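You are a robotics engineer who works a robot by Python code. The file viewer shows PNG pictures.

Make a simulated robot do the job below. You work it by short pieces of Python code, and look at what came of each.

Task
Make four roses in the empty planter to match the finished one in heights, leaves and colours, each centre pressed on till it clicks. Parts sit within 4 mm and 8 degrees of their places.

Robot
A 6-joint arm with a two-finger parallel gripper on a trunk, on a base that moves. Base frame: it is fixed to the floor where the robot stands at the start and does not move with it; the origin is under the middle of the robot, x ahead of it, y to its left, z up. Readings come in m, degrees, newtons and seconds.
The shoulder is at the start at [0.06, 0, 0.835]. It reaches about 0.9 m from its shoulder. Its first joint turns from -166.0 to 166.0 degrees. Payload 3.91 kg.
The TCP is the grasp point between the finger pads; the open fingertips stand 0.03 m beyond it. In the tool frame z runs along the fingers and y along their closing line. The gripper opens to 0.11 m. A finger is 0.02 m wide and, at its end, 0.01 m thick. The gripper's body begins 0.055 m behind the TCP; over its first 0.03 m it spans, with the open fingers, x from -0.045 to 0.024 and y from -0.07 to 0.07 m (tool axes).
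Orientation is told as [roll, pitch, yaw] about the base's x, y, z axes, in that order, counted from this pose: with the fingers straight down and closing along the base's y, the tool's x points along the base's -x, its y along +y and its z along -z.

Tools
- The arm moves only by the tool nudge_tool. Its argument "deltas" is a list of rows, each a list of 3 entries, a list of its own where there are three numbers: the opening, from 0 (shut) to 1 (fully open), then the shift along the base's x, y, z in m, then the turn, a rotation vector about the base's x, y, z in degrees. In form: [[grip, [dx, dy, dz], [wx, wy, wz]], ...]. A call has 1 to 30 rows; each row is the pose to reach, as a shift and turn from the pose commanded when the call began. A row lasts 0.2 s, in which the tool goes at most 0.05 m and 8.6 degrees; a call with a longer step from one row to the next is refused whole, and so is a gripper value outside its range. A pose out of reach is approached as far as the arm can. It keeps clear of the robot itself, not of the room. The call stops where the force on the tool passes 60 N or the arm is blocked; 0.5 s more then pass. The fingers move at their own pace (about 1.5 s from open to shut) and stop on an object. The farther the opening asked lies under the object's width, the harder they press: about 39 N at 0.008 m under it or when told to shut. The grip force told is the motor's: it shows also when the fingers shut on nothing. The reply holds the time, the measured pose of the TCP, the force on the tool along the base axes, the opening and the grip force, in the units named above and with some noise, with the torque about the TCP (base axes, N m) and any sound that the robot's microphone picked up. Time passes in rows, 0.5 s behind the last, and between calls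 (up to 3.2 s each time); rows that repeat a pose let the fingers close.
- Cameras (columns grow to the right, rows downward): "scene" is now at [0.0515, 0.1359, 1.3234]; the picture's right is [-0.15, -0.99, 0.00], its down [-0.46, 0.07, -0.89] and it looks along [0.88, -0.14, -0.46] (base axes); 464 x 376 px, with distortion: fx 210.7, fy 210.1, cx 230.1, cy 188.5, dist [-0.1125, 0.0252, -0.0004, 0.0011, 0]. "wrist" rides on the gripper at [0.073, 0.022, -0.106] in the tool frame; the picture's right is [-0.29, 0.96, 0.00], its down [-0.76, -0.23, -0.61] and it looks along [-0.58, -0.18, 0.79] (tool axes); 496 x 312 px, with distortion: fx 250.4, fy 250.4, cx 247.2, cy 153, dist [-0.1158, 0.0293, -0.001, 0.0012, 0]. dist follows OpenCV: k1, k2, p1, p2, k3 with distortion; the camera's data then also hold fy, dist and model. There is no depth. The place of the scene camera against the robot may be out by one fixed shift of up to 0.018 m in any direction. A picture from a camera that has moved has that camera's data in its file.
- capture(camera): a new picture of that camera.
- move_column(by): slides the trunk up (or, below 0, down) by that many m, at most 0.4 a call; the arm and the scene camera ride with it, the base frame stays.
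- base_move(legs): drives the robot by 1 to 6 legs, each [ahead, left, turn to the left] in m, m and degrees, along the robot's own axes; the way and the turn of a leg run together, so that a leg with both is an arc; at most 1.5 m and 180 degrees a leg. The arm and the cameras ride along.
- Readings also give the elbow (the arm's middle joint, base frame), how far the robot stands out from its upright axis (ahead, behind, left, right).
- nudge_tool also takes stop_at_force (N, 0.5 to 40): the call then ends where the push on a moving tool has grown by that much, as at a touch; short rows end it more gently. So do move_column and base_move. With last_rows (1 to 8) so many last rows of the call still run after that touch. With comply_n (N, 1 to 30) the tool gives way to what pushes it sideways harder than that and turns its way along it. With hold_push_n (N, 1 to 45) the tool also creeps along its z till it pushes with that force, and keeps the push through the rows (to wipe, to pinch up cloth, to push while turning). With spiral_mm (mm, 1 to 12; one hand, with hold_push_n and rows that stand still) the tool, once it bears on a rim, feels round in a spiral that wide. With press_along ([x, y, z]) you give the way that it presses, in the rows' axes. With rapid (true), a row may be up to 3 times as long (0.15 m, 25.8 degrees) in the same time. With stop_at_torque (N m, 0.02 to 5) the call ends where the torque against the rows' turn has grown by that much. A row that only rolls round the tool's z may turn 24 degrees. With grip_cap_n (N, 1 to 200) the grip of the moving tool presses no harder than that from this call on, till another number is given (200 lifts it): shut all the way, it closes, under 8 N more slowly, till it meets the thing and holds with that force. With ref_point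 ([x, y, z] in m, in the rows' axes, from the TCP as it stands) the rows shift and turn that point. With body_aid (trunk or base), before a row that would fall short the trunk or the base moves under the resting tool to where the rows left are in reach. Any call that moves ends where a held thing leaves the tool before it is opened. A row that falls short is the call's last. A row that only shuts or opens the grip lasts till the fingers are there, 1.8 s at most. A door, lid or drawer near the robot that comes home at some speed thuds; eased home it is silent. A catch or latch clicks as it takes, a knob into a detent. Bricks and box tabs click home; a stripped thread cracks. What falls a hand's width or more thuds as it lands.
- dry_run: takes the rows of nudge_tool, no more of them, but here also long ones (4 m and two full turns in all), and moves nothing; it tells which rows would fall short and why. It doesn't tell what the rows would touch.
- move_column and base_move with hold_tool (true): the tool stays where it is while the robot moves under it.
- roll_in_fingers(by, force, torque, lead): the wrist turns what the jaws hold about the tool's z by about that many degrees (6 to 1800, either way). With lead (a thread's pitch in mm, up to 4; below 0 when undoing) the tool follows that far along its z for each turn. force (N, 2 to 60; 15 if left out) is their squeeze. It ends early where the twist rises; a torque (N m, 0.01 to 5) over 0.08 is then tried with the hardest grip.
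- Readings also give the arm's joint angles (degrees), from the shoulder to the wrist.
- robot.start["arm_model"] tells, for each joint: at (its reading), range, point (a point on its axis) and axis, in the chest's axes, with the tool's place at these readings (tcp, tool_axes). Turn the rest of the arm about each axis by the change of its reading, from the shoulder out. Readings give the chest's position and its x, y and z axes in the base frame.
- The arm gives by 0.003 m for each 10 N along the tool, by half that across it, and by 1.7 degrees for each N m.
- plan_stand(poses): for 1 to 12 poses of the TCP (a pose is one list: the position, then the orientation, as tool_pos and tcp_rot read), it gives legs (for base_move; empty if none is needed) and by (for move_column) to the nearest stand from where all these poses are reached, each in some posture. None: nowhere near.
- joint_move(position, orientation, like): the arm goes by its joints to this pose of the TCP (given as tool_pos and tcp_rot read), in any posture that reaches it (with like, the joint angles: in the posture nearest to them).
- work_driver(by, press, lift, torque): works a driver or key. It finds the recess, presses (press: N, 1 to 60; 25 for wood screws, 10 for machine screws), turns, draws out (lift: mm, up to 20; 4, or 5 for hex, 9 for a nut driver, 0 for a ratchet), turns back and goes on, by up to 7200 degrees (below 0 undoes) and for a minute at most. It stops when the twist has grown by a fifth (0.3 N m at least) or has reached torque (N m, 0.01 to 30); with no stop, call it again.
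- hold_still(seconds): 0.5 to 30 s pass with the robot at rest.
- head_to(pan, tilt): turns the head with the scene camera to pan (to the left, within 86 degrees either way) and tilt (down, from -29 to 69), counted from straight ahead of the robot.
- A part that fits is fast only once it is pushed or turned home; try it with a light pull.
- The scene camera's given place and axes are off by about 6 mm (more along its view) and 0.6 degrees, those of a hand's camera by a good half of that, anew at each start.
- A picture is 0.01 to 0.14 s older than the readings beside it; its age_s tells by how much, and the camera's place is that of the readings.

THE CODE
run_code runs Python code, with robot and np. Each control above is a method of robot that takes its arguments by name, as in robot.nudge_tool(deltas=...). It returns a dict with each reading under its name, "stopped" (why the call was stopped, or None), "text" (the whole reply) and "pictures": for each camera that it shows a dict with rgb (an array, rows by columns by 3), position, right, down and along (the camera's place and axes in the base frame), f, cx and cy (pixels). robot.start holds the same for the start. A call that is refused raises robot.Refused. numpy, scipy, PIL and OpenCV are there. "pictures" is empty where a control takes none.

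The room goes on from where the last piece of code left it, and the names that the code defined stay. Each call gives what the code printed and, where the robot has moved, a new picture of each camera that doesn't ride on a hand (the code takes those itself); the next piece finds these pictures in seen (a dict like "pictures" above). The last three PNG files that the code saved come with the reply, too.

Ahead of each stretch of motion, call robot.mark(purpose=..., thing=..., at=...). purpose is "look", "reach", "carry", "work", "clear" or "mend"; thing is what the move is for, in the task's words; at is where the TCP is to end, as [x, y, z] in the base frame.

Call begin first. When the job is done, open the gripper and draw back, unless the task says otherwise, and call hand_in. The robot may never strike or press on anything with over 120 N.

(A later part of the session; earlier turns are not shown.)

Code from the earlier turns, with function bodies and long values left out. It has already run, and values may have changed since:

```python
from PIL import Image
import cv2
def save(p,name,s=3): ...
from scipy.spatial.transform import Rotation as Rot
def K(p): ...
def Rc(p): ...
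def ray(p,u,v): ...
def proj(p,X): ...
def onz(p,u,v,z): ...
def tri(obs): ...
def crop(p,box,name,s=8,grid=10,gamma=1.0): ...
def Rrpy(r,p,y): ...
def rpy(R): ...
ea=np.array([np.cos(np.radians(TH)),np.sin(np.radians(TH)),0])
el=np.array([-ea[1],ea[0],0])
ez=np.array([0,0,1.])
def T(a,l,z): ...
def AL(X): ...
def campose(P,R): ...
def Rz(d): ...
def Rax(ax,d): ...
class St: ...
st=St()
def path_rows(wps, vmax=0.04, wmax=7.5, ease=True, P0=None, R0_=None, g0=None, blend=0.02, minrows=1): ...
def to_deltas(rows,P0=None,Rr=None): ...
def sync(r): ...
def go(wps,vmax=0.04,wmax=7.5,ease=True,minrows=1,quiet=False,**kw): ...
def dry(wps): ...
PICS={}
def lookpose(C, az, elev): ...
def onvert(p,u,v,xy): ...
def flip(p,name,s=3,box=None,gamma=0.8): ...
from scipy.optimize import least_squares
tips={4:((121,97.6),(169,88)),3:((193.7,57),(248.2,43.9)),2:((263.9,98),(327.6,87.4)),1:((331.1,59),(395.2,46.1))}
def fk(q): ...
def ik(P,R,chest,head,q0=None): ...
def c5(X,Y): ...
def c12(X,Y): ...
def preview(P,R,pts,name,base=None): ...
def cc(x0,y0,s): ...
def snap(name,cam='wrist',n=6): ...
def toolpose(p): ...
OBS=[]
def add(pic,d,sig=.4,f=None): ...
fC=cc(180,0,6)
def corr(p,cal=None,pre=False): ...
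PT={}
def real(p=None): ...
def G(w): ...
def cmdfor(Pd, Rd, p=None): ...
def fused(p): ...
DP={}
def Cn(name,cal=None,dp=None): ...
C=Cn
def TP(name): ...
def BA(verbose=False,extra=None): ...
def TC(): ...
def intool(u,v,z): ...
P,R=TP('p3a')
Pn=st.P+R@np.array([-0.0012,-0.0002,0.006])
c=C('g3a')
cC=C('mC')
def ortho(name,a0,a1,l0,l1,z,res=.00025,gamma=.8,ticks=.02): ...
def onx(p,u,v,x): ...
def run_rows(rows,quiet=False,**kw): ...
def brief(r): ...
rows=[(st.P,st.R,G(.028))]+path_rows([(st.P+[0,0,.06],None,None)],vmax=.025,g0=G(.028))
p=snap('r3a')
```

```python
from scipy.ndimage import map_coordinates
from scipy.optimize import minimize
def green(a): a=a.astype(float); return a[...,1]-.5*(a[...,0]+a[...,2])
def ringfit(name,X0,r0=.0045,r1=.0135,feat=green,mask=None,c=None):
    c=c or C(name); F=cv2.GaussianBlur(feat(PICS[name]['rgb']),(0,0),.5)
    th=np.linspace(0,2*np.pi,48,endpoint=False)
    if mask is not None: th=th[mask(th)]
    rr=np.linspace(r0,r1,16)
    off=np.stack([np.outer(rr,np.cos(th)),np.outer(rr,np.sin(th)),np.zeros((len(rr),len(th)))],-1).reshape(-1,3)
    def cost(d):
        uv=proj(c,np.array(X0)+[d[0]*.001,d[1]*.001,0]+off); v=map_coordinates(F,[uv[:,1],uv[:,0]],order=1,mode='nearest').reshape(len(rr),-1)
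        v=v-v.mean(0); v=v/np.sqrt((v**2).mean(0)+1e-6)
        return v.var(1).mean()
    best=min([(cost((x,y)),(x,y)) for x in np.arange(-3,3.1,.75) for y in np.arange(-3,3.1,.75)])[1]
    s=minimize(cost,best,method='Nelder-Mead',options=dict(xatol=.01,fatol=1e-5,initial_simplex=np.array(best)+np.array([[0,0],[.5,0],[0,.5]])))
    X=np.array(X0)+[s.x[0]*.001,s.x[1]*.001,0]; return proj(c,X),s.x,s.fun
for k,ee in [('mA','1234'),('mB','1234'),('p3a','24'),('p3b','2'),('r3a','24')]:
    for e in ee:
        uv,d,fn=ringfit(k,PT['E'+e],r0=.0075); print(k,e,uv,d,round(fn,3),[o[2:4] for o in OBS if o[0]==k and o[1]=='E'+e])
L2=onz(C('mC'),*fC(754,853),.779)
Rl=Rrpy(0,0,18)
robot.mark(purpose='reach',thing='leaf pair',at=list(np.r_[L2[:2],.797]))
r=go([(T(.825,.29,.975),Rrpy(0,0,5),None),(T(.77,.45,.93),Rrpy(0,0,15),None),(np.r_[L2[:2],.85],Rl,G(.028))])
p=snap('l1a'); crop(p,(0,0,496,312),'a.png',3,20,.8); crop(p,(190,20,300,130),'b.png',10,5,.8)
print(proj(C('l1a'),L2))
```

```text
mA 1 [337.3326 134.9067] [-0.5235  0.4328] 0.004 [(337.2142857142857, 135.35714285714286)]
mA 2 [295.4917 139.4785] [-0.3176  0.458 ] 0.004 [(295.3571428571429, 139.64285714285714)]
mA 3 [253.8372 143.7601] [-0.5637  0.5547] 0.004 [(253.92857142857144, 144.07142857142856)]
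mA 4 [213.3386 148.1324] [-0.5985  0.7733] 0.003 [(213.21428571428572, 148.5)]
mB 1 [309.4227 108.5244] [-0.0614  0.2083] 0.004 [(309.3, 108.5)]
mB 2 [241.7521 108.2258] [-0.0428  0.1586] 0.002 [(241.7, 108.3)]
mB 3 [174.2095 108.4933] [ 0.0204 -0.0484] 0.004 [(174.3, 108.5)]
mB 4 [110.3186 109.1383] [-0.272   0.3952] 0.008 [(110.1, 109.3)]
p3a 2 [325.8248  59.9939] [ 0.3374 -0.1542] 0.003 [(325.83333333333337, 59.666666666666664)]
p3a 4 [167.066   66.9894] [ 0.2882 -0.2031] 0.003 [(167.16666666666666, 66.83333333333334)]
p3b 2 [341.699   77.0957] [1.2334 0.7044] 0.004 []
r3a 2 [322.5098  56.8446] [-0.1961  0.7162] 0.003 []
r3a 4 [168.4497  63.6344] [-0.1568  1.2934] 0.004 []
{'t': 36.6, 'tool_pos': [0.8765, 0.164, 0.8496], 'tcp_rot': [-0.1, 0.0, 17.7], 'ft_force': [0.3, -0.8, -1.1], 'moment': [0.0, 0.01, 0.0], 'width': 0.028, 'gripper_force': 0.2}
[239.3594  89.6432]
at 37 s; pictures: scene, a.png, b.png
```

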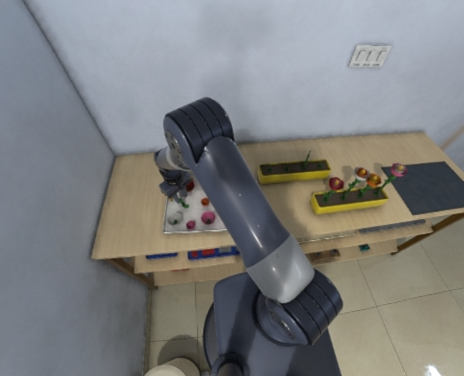

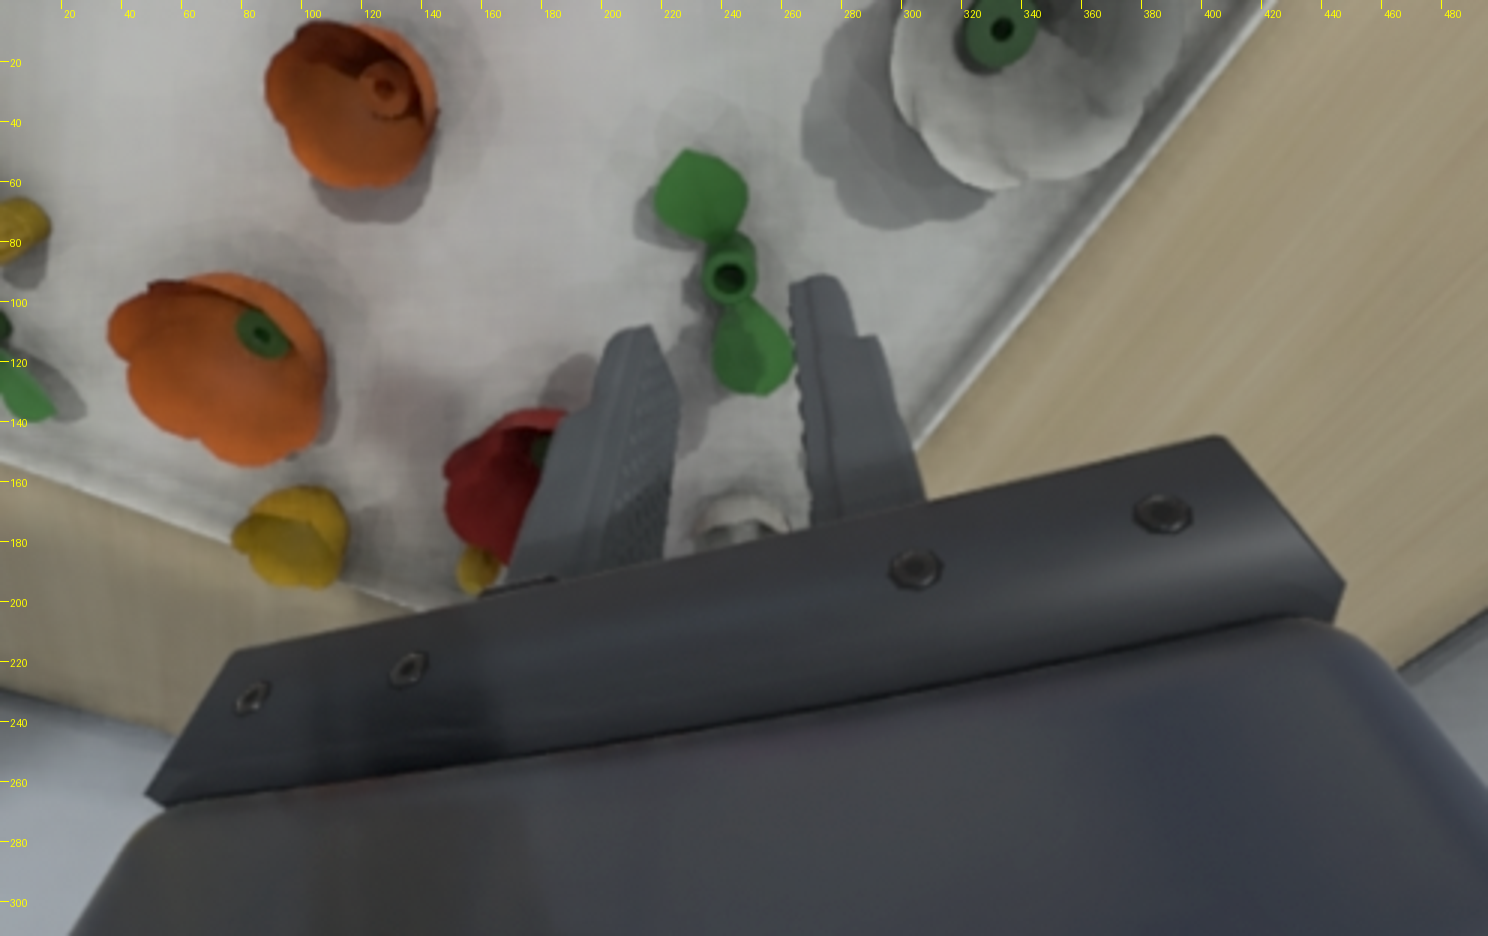

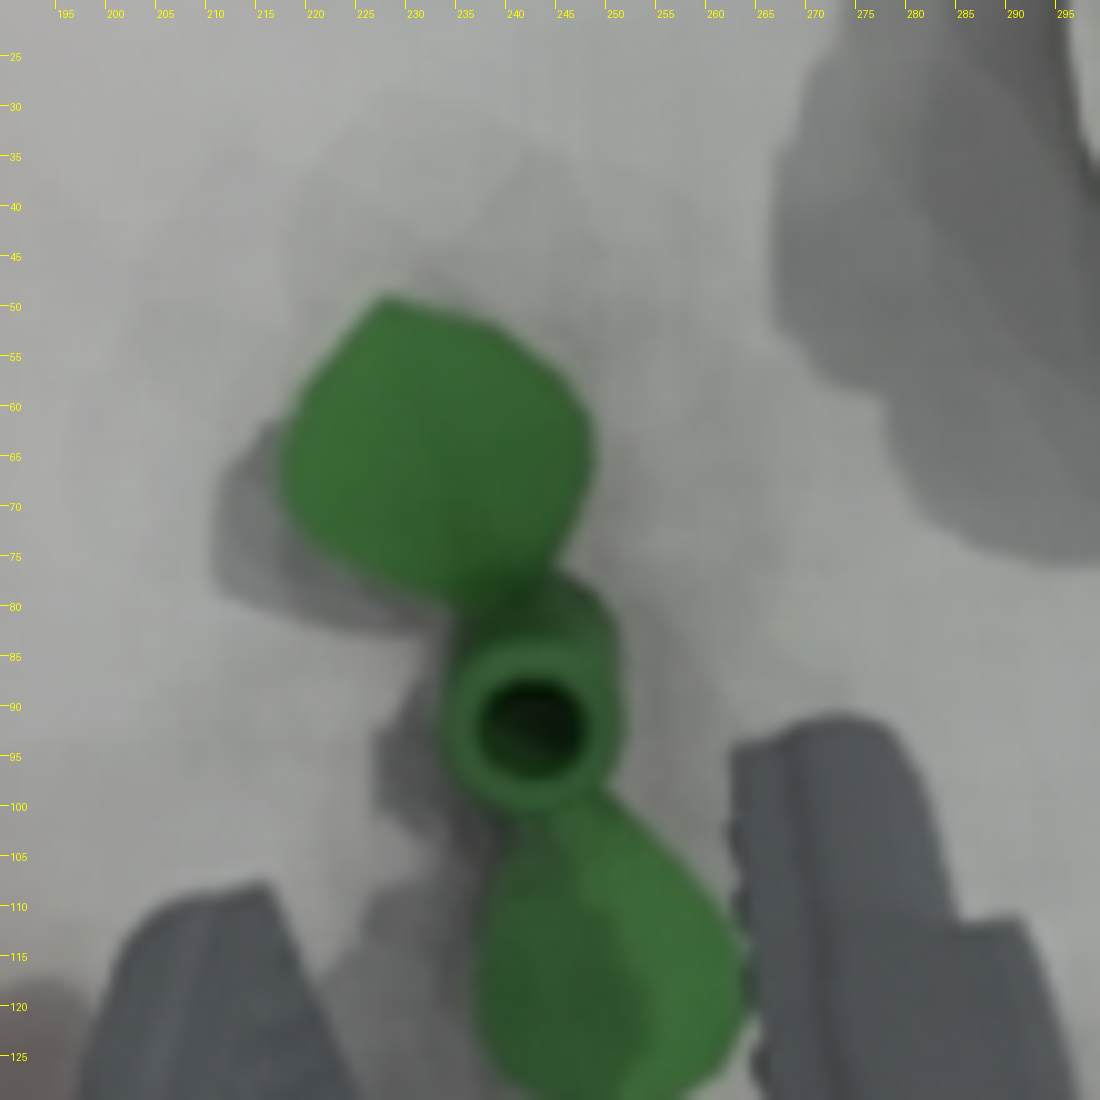

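```python
OBS[:]=[o for o in OBS if not (o[0] in('mA','mB','p3a') and o[1][0]=='E' and not (o[0]=='p3a' and o[1]=='E3'))]
for k,ee in [('mA','1234'),('mB','1234'),('p3a','24'),('r3a','24')]:
    for e in ee: add(k,{'E'+e:ringfit(k,PT['E'+e],r0=.0075)[0]},.2)
add('l1a',dict(k_lf2=(242.7,92.2)),.25)
add('g3d',dict(h_or=cc(190,20,8)(804,895)),.3); add('l1a',dict(h_or=(86.8,111)),.4); add('g3c',dict(h_or=cc(190,40,7)(740,780)),.3)
add('g3c',dict(b3=(245.6,76.6)),.4)
BA()
c=C('l1a'); K2=PT['k_lf2']; print(AL(K2),AL(PT['h_or']),AL(PT['k_lfFR']),AL(PT['E3']))
print('bottom',onvert(c,243.2,84,K2))
a=onz(c,237,92.2,K2[2]);b=onz(c,248.3,92.2,K2[2]);print('hole',np.linalg.norm(a-b)); a=onz(c,233.4,92.2,K2[2]);b=onz(c,252,92.2,K2[2]);print('outer',np.linalg.norm(a-b))
def leaffit(c,K,a,b,z0=None):
    def f(x):
        d=np.array([np.cos(x[0]),np.sin(x[0]),0])*x[1]; cc_=np.array([*K[:2],x[2]])
        return np.r_[proj(c,cc_+d)-a,proj(c,cc_-d)-b]
    d=onz(c,*a,K[2])-onz(c,*b,K[2])
    s=least_squares(f,[np.arctan2(d[1],d[0]),.034,K[2]]); return np.degrees(s.x[0]),s.x[1],s.x[2]-K[2],s.fun
print(leaffit(c,K2,(253,131.5),(228,49)))
ortho('l1a',.69,.78,.46,.55,K2[2]+.002,.0001,ticks=.01).save('a.png')
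print(onz(C('r3a'),243.5,103.4,.921)-PT['E3'])
```

```text
rms 0.445 w [ 0.1604 -0.2689  0.0432] [ 4.0191  2.1728 -2.4242] sd [0.1284 0.0949 0.0875] [0.309  0.5012 0.7488] fing [-0.1831  0.8773  0.0263]
[0.7365 0.5066 0.7777] [0.8088 0.3903 0.7725] [0.8478 0.2985 0.7794] [ 0.8446 -0.0437  0.8158]
bottom (array([0.8789, 0.1633, 0.7613]), np.float64(0.0001182575535214644))
hole 0.008684966245902122
outer 0.014296768211051194
(np.float64(15.845016954672761), np.float64(0.034720131722758646), np.float64(0.0037259615387648104), array([0.9851, 0.0772, 0.8099, 0.0099]))
[-0.0007  0.0004  0.1052]
at 37 s; pictures: a.png
```

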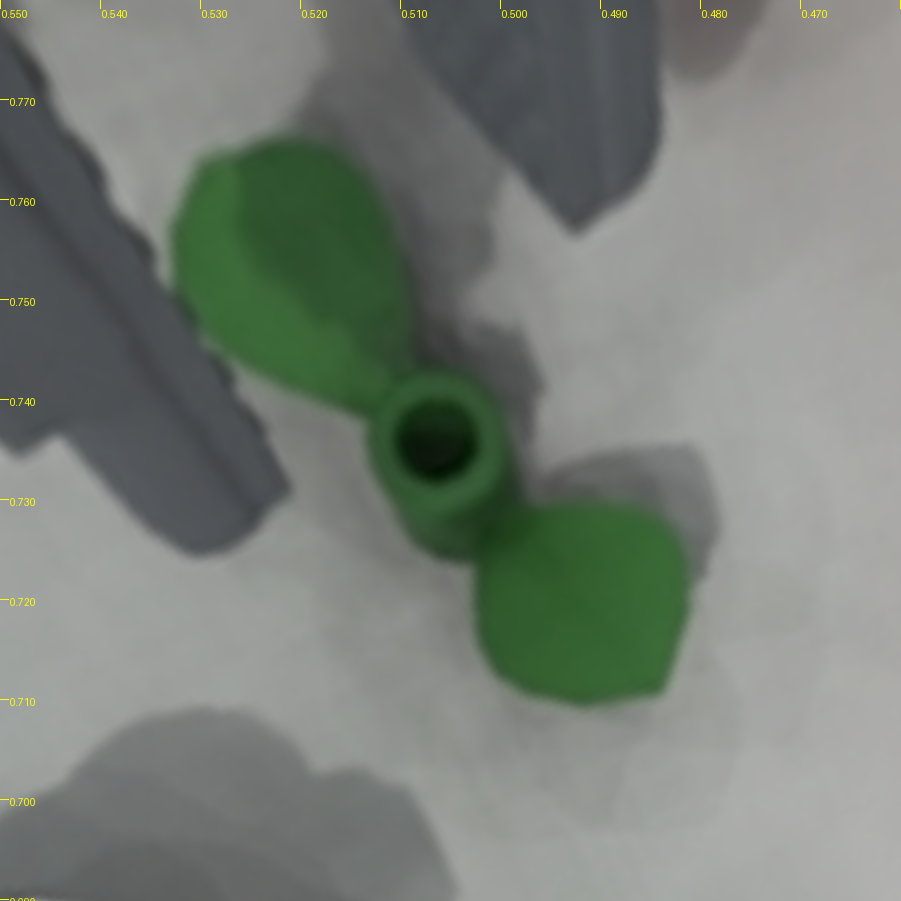

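```python
def relcmd(name,Pd,Rd):
    P,R=TP(name); P0,R0_=PICS[name]['cmd']
    return P0+(np.array(Pd)-P), Rd
def grasp(Pc,Rcm,w0,cap=25,vmax=.02,gend=0.):
    rows=path_rows([(Pc+[0,0,.02],Rcm,G(w0)),(Pc,Rcm,G(w0))],vmax=vmax)+[(Pc,Rcm,G(w0)),(Pc,Rcm,gend)]
    return run_rows(rows,grip_cap_n=cap)
Pc,Rcm=relcmd('l1a',np.r_[K2[:2],.796],Rrpy(0,0,16))
r=grasp(Pc,Rcm,.026)
p=snap('l1b'); crop(p,(180,40,310,190),'a.png',7,5,.7)
```

```text
{'t': 39.0, 'tool_pos': [0.88, 0.16, 0.7966], 'tcp_rot': [-0.3, 0.3, 15.7], 'ft_force': [0.4, 0.3, -0.6], 'moment': [0.0, 0.03, 0.02], 'width': 0.0001, 'gripper_force': 0.1}
   ['mean force: [0.09, -0.03, 0.08]']
at 39 s; pictures: scene, a.png
```

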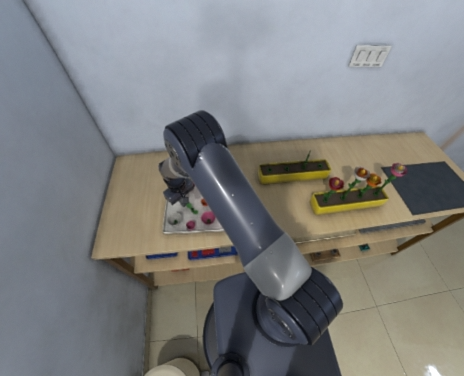

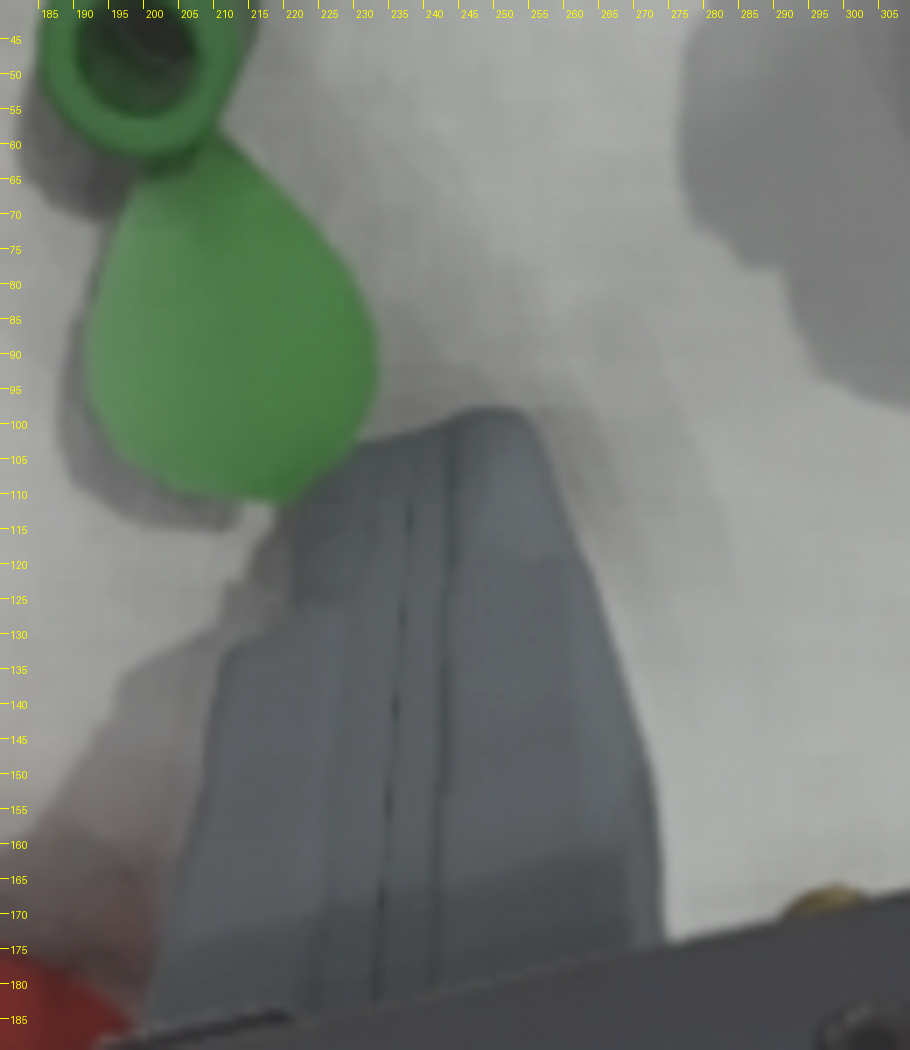

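```python
crop(p,(0,0,496,312),'a.png',3,20,.8)
crop(p,(165,0,275,130),'b.png',9,5,.8)
P,R=TP('l1b'); print(P,toolpose(p)[0],rpy(R),'cmd',st.P,'K2',K2,R.T@(K2-P))
print(st.last['text'])
X=onz(C('l1b'),199.5,46.5,.778); print(X,AL(X),R.T@(X-P))
print(fk(st.last['joint angles'])[0]@Rz(-24.2).T+np.array([0.2952,0.1113,1.0952]))
print(PICS['l1a']['cmd'][0],TP('l1a')[0],toolpose(PICS['l1a'])[0],DP['l1a'])
```

```text
[0.8802 0.1607 0.7965] [0.8805 0.1614 0.7964] [-0.179   0.113  15.7501] cmd [0.8801 0.1594 0.7967] K2 [0.8789 0.1632 0.7777] [0.0006 0.0028 0.0188]
t: 39.0
tool_pos: [0.88, 0.16, 0.7966]
tcp_rot: [-0.3, 0.3, 15.7]
ft_force: [0.4, 0.3, -0.6]
mean force: [0.09, -0.03, 0.08]
moment: [0.0, 0.03, 0.02]
width: 0.0001
gripper_force: 0.1
joint angles: [-32.3, 67.0, 0.0, 69.0, -0.4, 44.1, -7.4]
elbow: [0.6669, 0.1283, 1.2656]
joints allow a turn about the tool's z of: [180.0, -160.0]
trunk travel left (down, up): [-0.535, 0.055]
robot x, y, heading: [0.2952, 0.1129, -24.3]
stands out: [0.573, 0.296, 0.345, 0.296]
chest position: [0.2949, 0.1113, 1.0943]
chest axes: [[0.9122, -0.4097, -0.001], [0.4097, 0.9122, -0.0012], [0.0014, 0.0007, 1.0]]
head pan, tilt: [-6.0, 54.9]
[0.8355 0.1403 0.778 ] [0.7062 0.468  0.778 ] [ 0.0486 -0.0074  0.0186]
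[0.8794 0.1611 0.798 ]
[0.8767 0.1607 0.85  ] [0.8756 0.1645 0.8493] [0.8753 0.165  0.8493] [-0.0004  0.     -0.0002]
at 39 s; pictures: a.png, b.png
```

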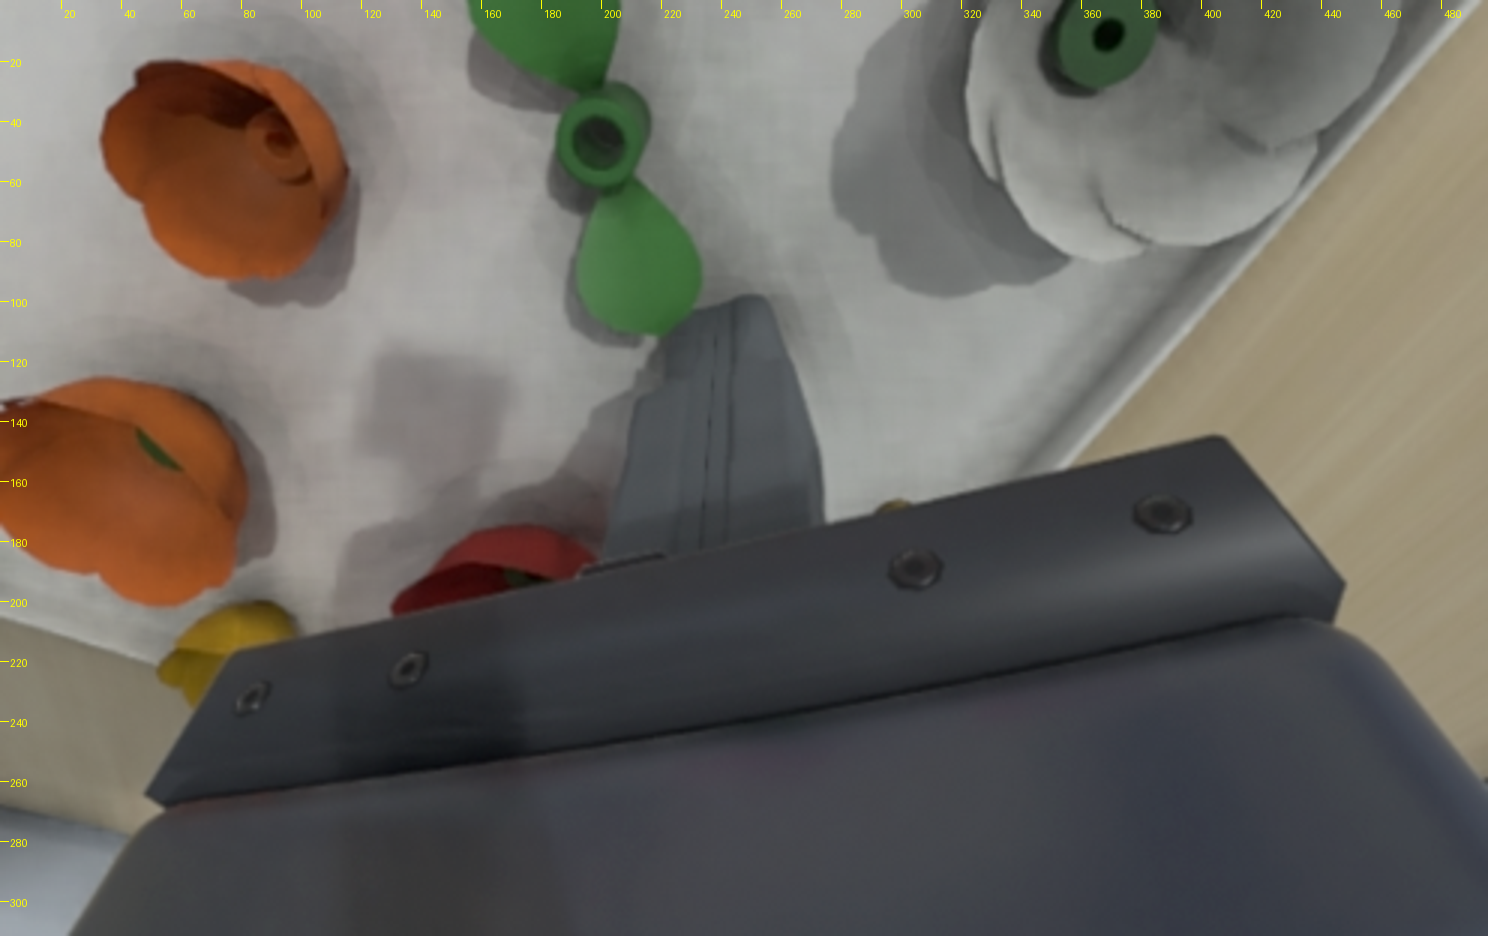

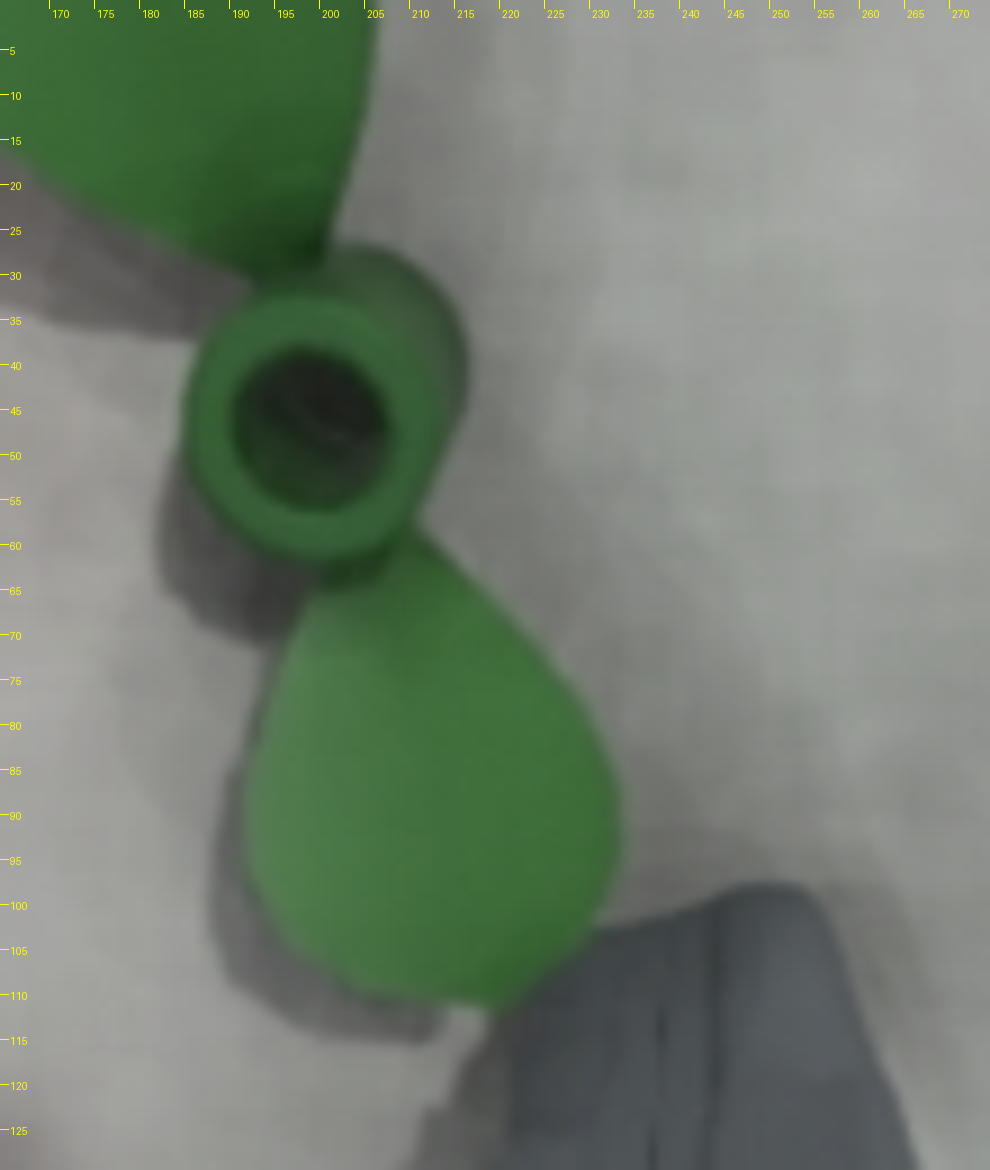

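```python
c=C('l1b'); K2b=onz(c,199.3,47.2,.7780); tip=onz(c,220,111.5,.7817); d=tip-K2b; az=np.degrees(np.arctan2(d[1],d[0])); print(K2b,az,np.hypot(*d[:2]))
def path_rows(wps,vmax=0.04,wmax=7.5,ease=True,P0=None,R0_=None,g0=None,minrows=1):
    P0=st.P if P0 is None else P0; Rs=st.R if R0_ is None else R0_; g0=st.g if g0 is None else g0
    pts=[(np.array(P0,float),Rs,g0)]; vs=[]
    for w in wps:
        P,R,g=w[:3]; vs.append(w[3] if len(w)>3 else vmax)
        pts.append((np.array(P,float) if P is not None else pts[-1][0],R if R is not None else pts[-1][1],g if g is not None else pts[-1][2]))
    D=[]
    for (Pa,Ra,ga),(Pb,Rb,gb),v in zip(pts[:-1],pts[1:],vs):
        rv=Rot.from_matrix(Rb@Ra.T).as_rotvec()
        c=max(np.linalg.norm(Pb-Pa)/v,np.degrees(np.linalg.norm(rv))/wmax,1e-6)
        n=max(2,int(c*20))
        for t in np.arange(1,n+1)/n:
            D.append((c/n,Pa+(Pb-Pa)*t,Rot.from_rotvec(rv*t).as_matrix()@Ra,ga+(gb-ga)*t))
    s=np.concatenate([[0],np.cumsum([d[0] for d in D])]); D=[(0,)+pts[0]]+D
    L=s[-1]
    if ease and L>2.2:
        n=int(np.ceil(L-2.0))+4; w=np.ones(n); w[0]=.45; w[-1]=.2; w[-2]=.5; w[-3]=.85
    elif ease and L>1: n=4; w=np.array([.6,1,.7,.3])
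    elif ease and L>.3: n=2; w=np.array([1,.5])
    else:
        n=max(minrows,int(np.ceil(L-1e-9)),1); w=np.ones(n)
    ss=np.cumsum(w)/w.sum()*L
    out=[]
    for x in ss:
        i=min(np.searchsorted(s,x-1e-12),len(D)-1); i=max(i,1); t=np.clip((x-s[i-1])/max(s[i]-s[i-1],1e-12),0,1)
        P=D[i-1][1]*(1-t)+D[i][1]*t
        R=Rot.from_rotvec(Rot.from_matrix(D[i][2]@D[i-1][2].T).as_rotvec()*t).as_matrix()@D[i-1][2]
        out.append((P,R,float(np.clip(D[i-1][3]*(1-t)+D[i][3]*t,0,1))))
    return out
OFF=np.array([0.0001,0.0013,-0.0002])
robot.mark(purpose='mend',thing='leaf pair',at=list(np.r_[K2b[:2],.796]))
Rl=Rrpy(0,0,az)
r=go([(st.P+[0.002,0,.03],None,0.),(np.r_[K2b[:2],.83]-OFF,Rl,G(.036))],vmax=.016)
p=snap('l1c'); crop(p,(180,20,310,170),'a.png',7,5,.7); print(TP('l1c')[0]-st.P, proj(C('l1c'),K2b))
```

```text
[0.8358 0.1402 0.778 ] 12.998691002912912 0.0349150459761022
{'t': 41.7, 'tool_pos': [0.8369, 0.1402, 0.83], 'tcp_rot': [-0.2, -0.1, 12.8], 'ft_force': [0.3, -0.4, -0.3], 'moment': [0.02, -0.02, 0.0], 'width': 0.0366, 'gripper_force': 0.1}
[ 0.0006  0.0017 -0.0004] [243.6549  98.9166]
at 42 s; pictures: scene, a.png
```

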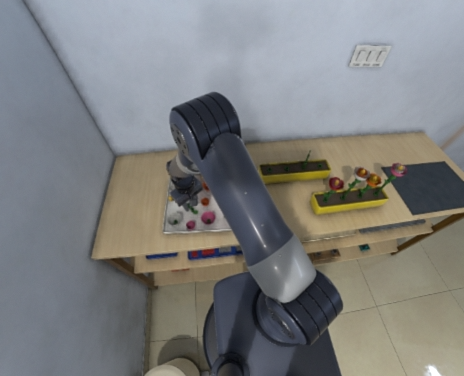

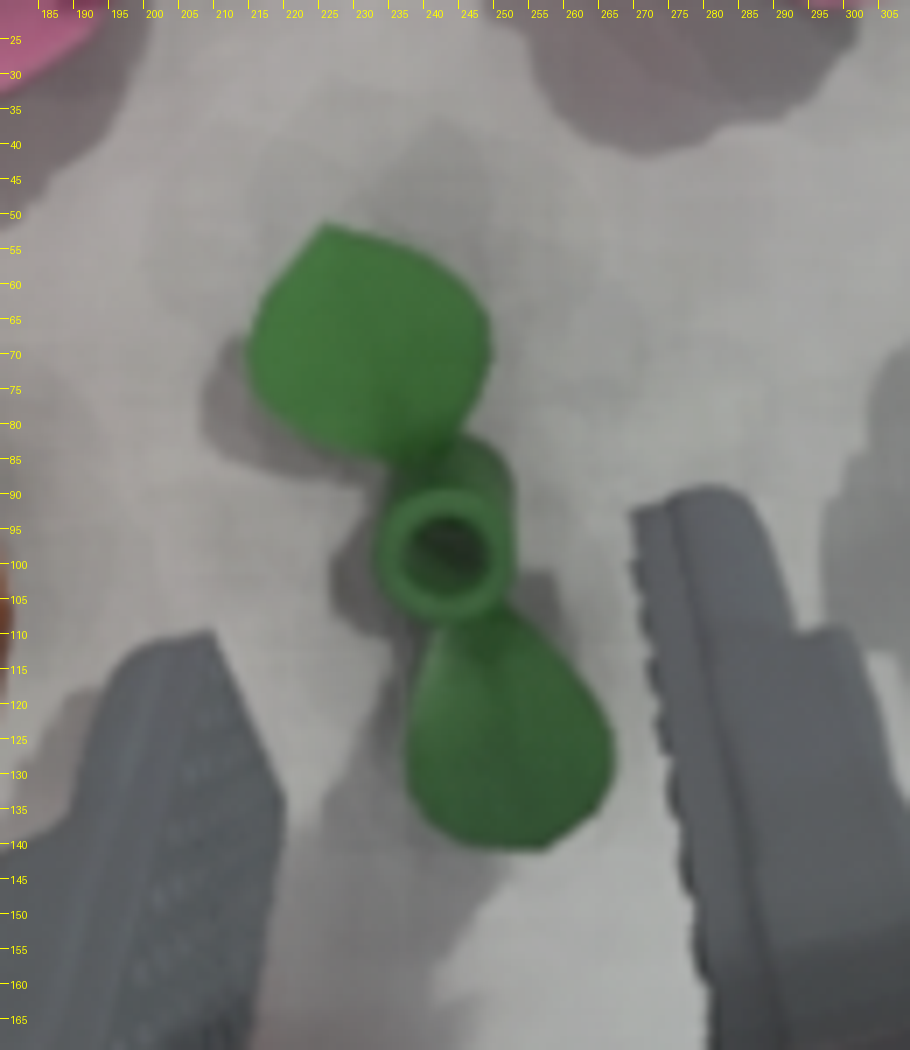

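```python
x=intool(243.1,98.7,.8297-.778); print(x, leaffit(C('l1c'),onz(C('l1c'),243.1,98.7,.778),(257,141),(226,51.2)))
Pn=st.P+st.R@np.array([x[0],x[1],0]); Pn[2]=.7962
r=go([(Pn,None,None)],vmax=.012)
p=snap('l1d'); crop(p,(180,30,310,190),'a.png',7,5,.7); print(TP('l1d')[0]-st.P)
```

```text
[ 0.0008 -0.0006  0.0517] (np.float64(12.895343573042672), np.float64(0.03488033027282076), np.float64(0.0033062964918838533), array([-0.1589, -0.014 , -0.1281, -0.0008]))
{'t': 43.1, 'tool_pos': [0.8344, 0.1389, 0.7952], 'tcp_rot': [-0.2, 0.0, 12.8], 'ft_force': [-0.4, -0.5, -0.6], 'moment': [0.01, 0.04, 0.02], 'width': 0.0366, 'gripper_force': 0.0}
[-0.0015  0.0016 -0.0005]
at 43 s; pictures: scene, a.png
```

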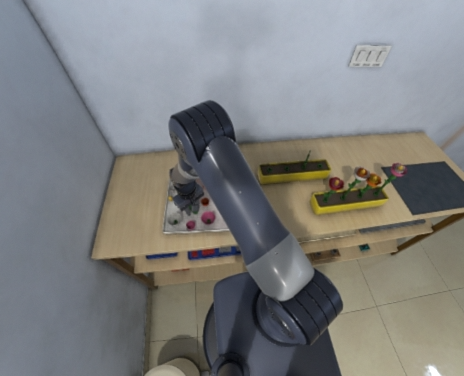

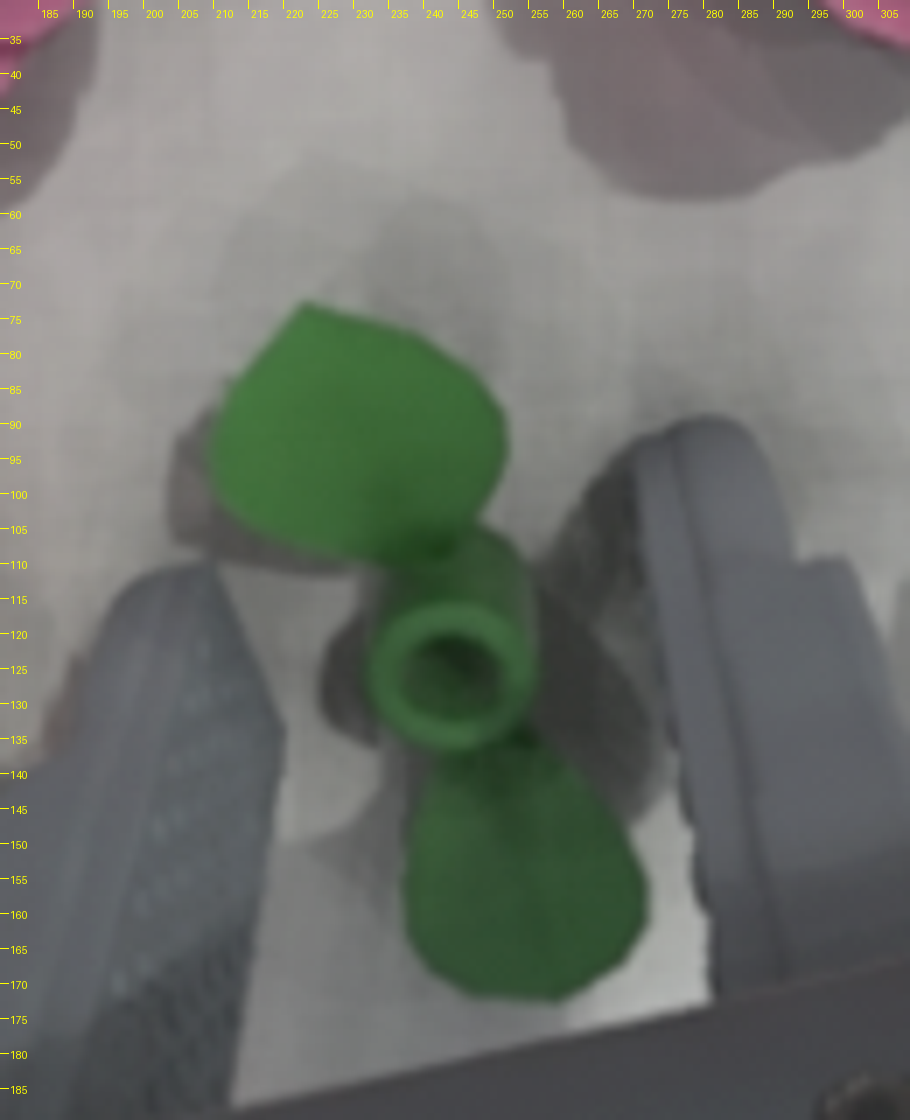

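```python
print(intool(244,126,.018),intool(244,126,.0175))
rows=[(st.P,st.R,G(w)) for w in (.028,.022,.018,.0145,.011)]
r=run_rows(rows,grip_cap_n=6)
p=snap('l1e'); crop(p,(180,30,310,190),'a.png',7,5,.7)
```

```text
[-0.0012 -0.      0.018 ] [-0.0009  0.0001  0.0175]
{'t': 45.1, 'tool_pos': [0.835, 0.1404, 0.7967], 'tcp_rot': [-0.4, 0.0, 12.9], 'ft_force': [2.0, -1.4, 1.7], 'moment': [-0.01, 0.0, 0.02], 'width': 0.0138, 'gripper_force': 10.1}
   ['mean force: [0.0, -0.09, 0.23]']
at 45 s; pictures: scene, a.png
```

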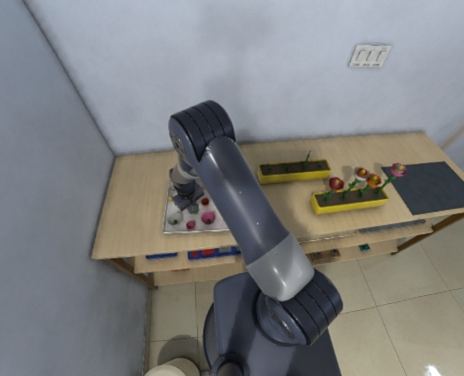

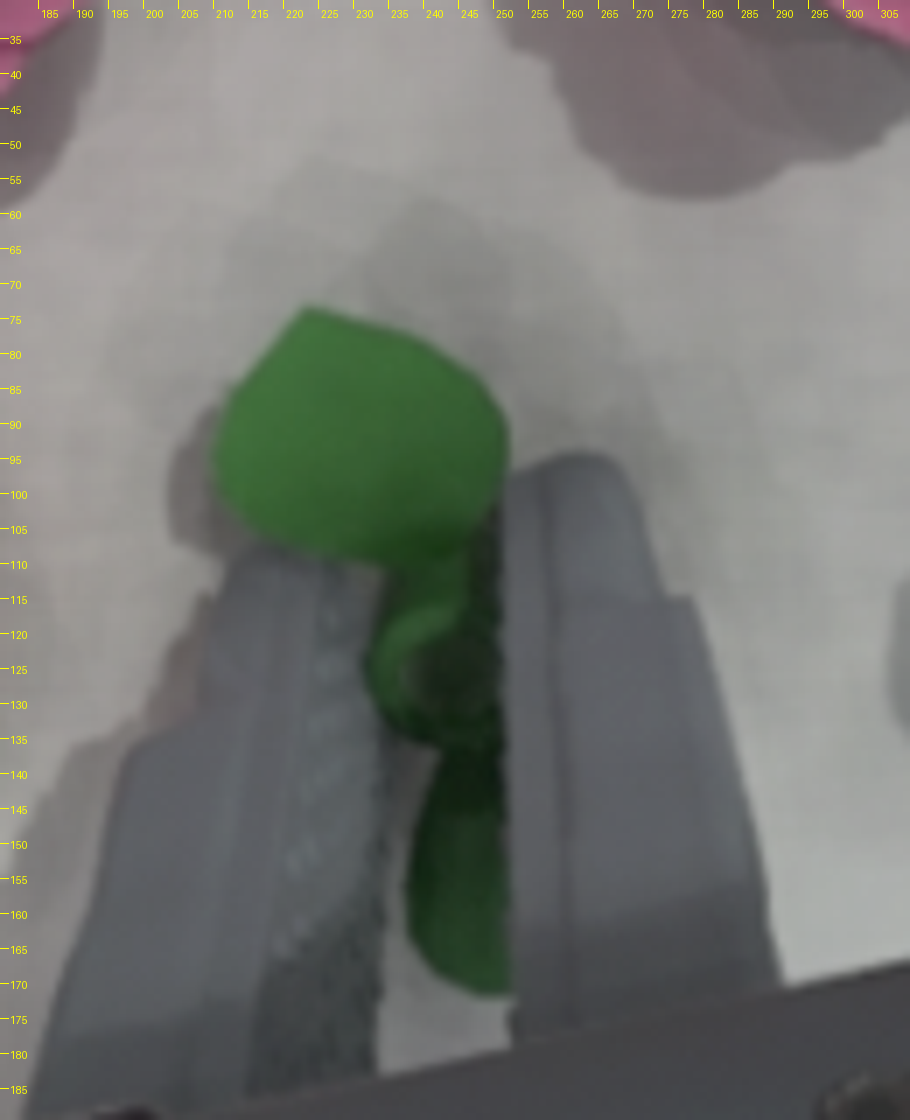

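```python
from PIL import ImageDraw
# leaf outline in its own frame from two views is not needed: use tips (r=34.8 mm)
c1=C('m1');cA=C('mA');c0=C('W0')
for n,(a,b) in tips.items():
    M=PT[f'M{n}']
    def f(x):
        d=np.array([np.cos(x[0]),np.sin(x[0]),0])*.0348; c=np.array([M[0]+x[2],M[1]+x[3],x[1]])
        r_=list(proj(c1,c+d)-a)+(list(proj(c1,c-d)-b) if n!=4 else [(x[1]-.919)/.001])+[x[2]/.0005,x[3]/.0005]
        return np.array(r_)
    s=least_squares(f,[-1.5,.87,0,0]); print(n,np.degrees(s.x[0]),s.x[1:],s.fun)
ims=[]
for k,box,s_ in [('mA',(20,35,245,125),6),('W0',(0,150,120,230),8)]:
    im=crop(PICS[k],box,None,s_,0,.7); d=ImageDraw.Draw(im)
    for n in (1,2,3,4):
        M=PT[f'M{n}']; z=.869 if n%2 else .919
        for azd,col in [(-90,'red'),(-100,'cyan'),(-113.5,'white'),(-80,'blue')]:
            for sg in (1,-1):
                u,v=proj(C(k),[M[0]+sg*.0348*np.cos(np.radians(azd)),M[1]+sg*.0348*np.sin(np.radians(azd)),z]); X=(u-box[0]+.5)*s_;Y=(v-box[1]+.5)*s_
                d.ellipse([X-3,Y-3,X+3,Y+3],fill=col)
    ims.append(im)
ims[0].save('a.png');ims[1].save('b.png')
```

```text
4 -98.99095398827916 [0.9184 0.     0.0001] [-0.3935  0.735  -0.6428  0.0277  0.1749]
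3 -92.68742266498325 [ 0.8672 -0.     -0.0001] [-0.3077  0.3906  0.6721 -0.3846 -0.0332 -0.1845]
2 -89.6203716105471 [0.919  0.     0.0001] [-0.4744  0.2273  0.0429 -0.2057  0.0767  0.1781]
1 -88.69289313051125 [0.8683 0.     0.0001] [-0.3692  0.0699 -0.0131 -0.0286  0.0095  0.1696]
at 45 s; pictures: a.png, b.png
```

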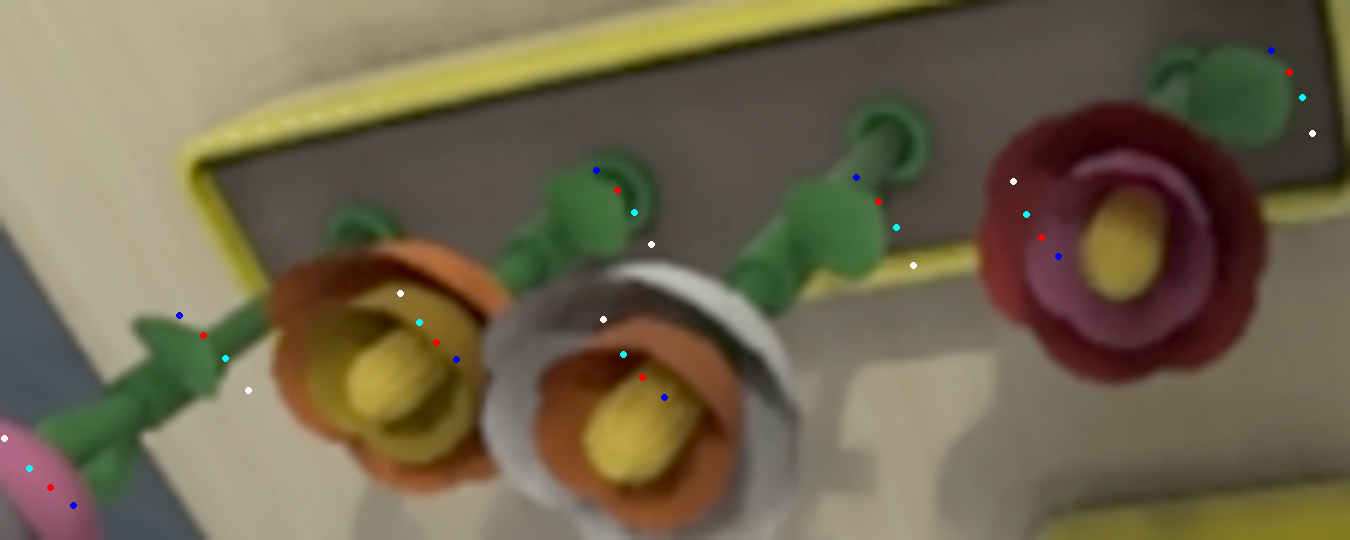

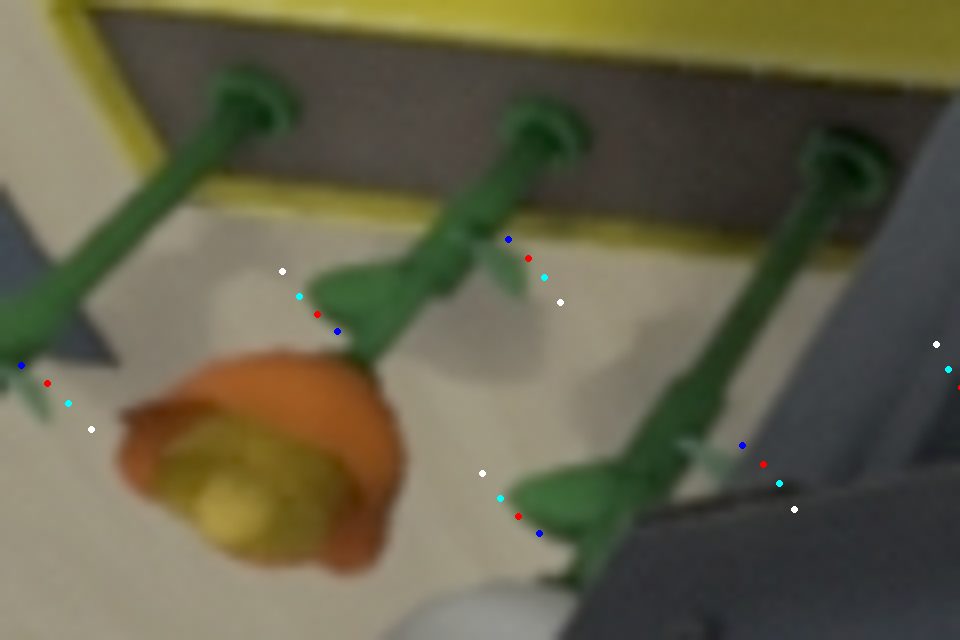

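```python
TIP={3:PT['E3']+np.array([-0.0007,0.0004,0.1052])}
Rleaf=Rrpy(0,0,89)
Ph=np.r_[TIP[3][:2],.961]
robot.mark(purpose='carry',thing='leaf pair onto third stem',at=list(np.r_[TIP[3][:2],.885]))
r=go([(st.P+[0,0,.05],None,None,.025),(T(.77,.41,.93),Rrpy(0,0,30),None),(T(.825,.28,.98),Rrpy(0,0,48),None),(Ph+T(0,.04,.015),Rrpy(0,0,85),None),(Ph,Rleaf,None,.02)])
p=snap('l1f'); crop(p,(0,0,496,312),'a.png',3,20,.7); crop(p,(180,30,310,190),'b.png',7,5,.6); print(TP('l1f')[0]-st.P,rpy(TP('l1f')[1]))
print(proj(C('l1f'),[PT['E1'],PT['E2'],PT['E3'],PT['E4'],TIP[3]]))
```

```text
{'t': 50.1, 'tool_pos': [0.7547, -0.3808, 0.9614], 'tcp_rot': [-0.3, -0.4, 88.9], 'ft_force': [-0.4, 0.2, 0.0], 'moment': [0.0, 0.02, 0.0], 'width': 0.0137, 'gripper_force': 8.1}
[0.0007 0.0016 0.0004] [-0.1774 -0.3158 88.9196]
[[233.2572 174.5249]
 [237.9629 124.7225]
 [245.1828  56.7821]
 [254.8816 -36.1039]
 [244.2676 104.314 ]]
at 50 s; pictures: scene, a.png, b.png
```

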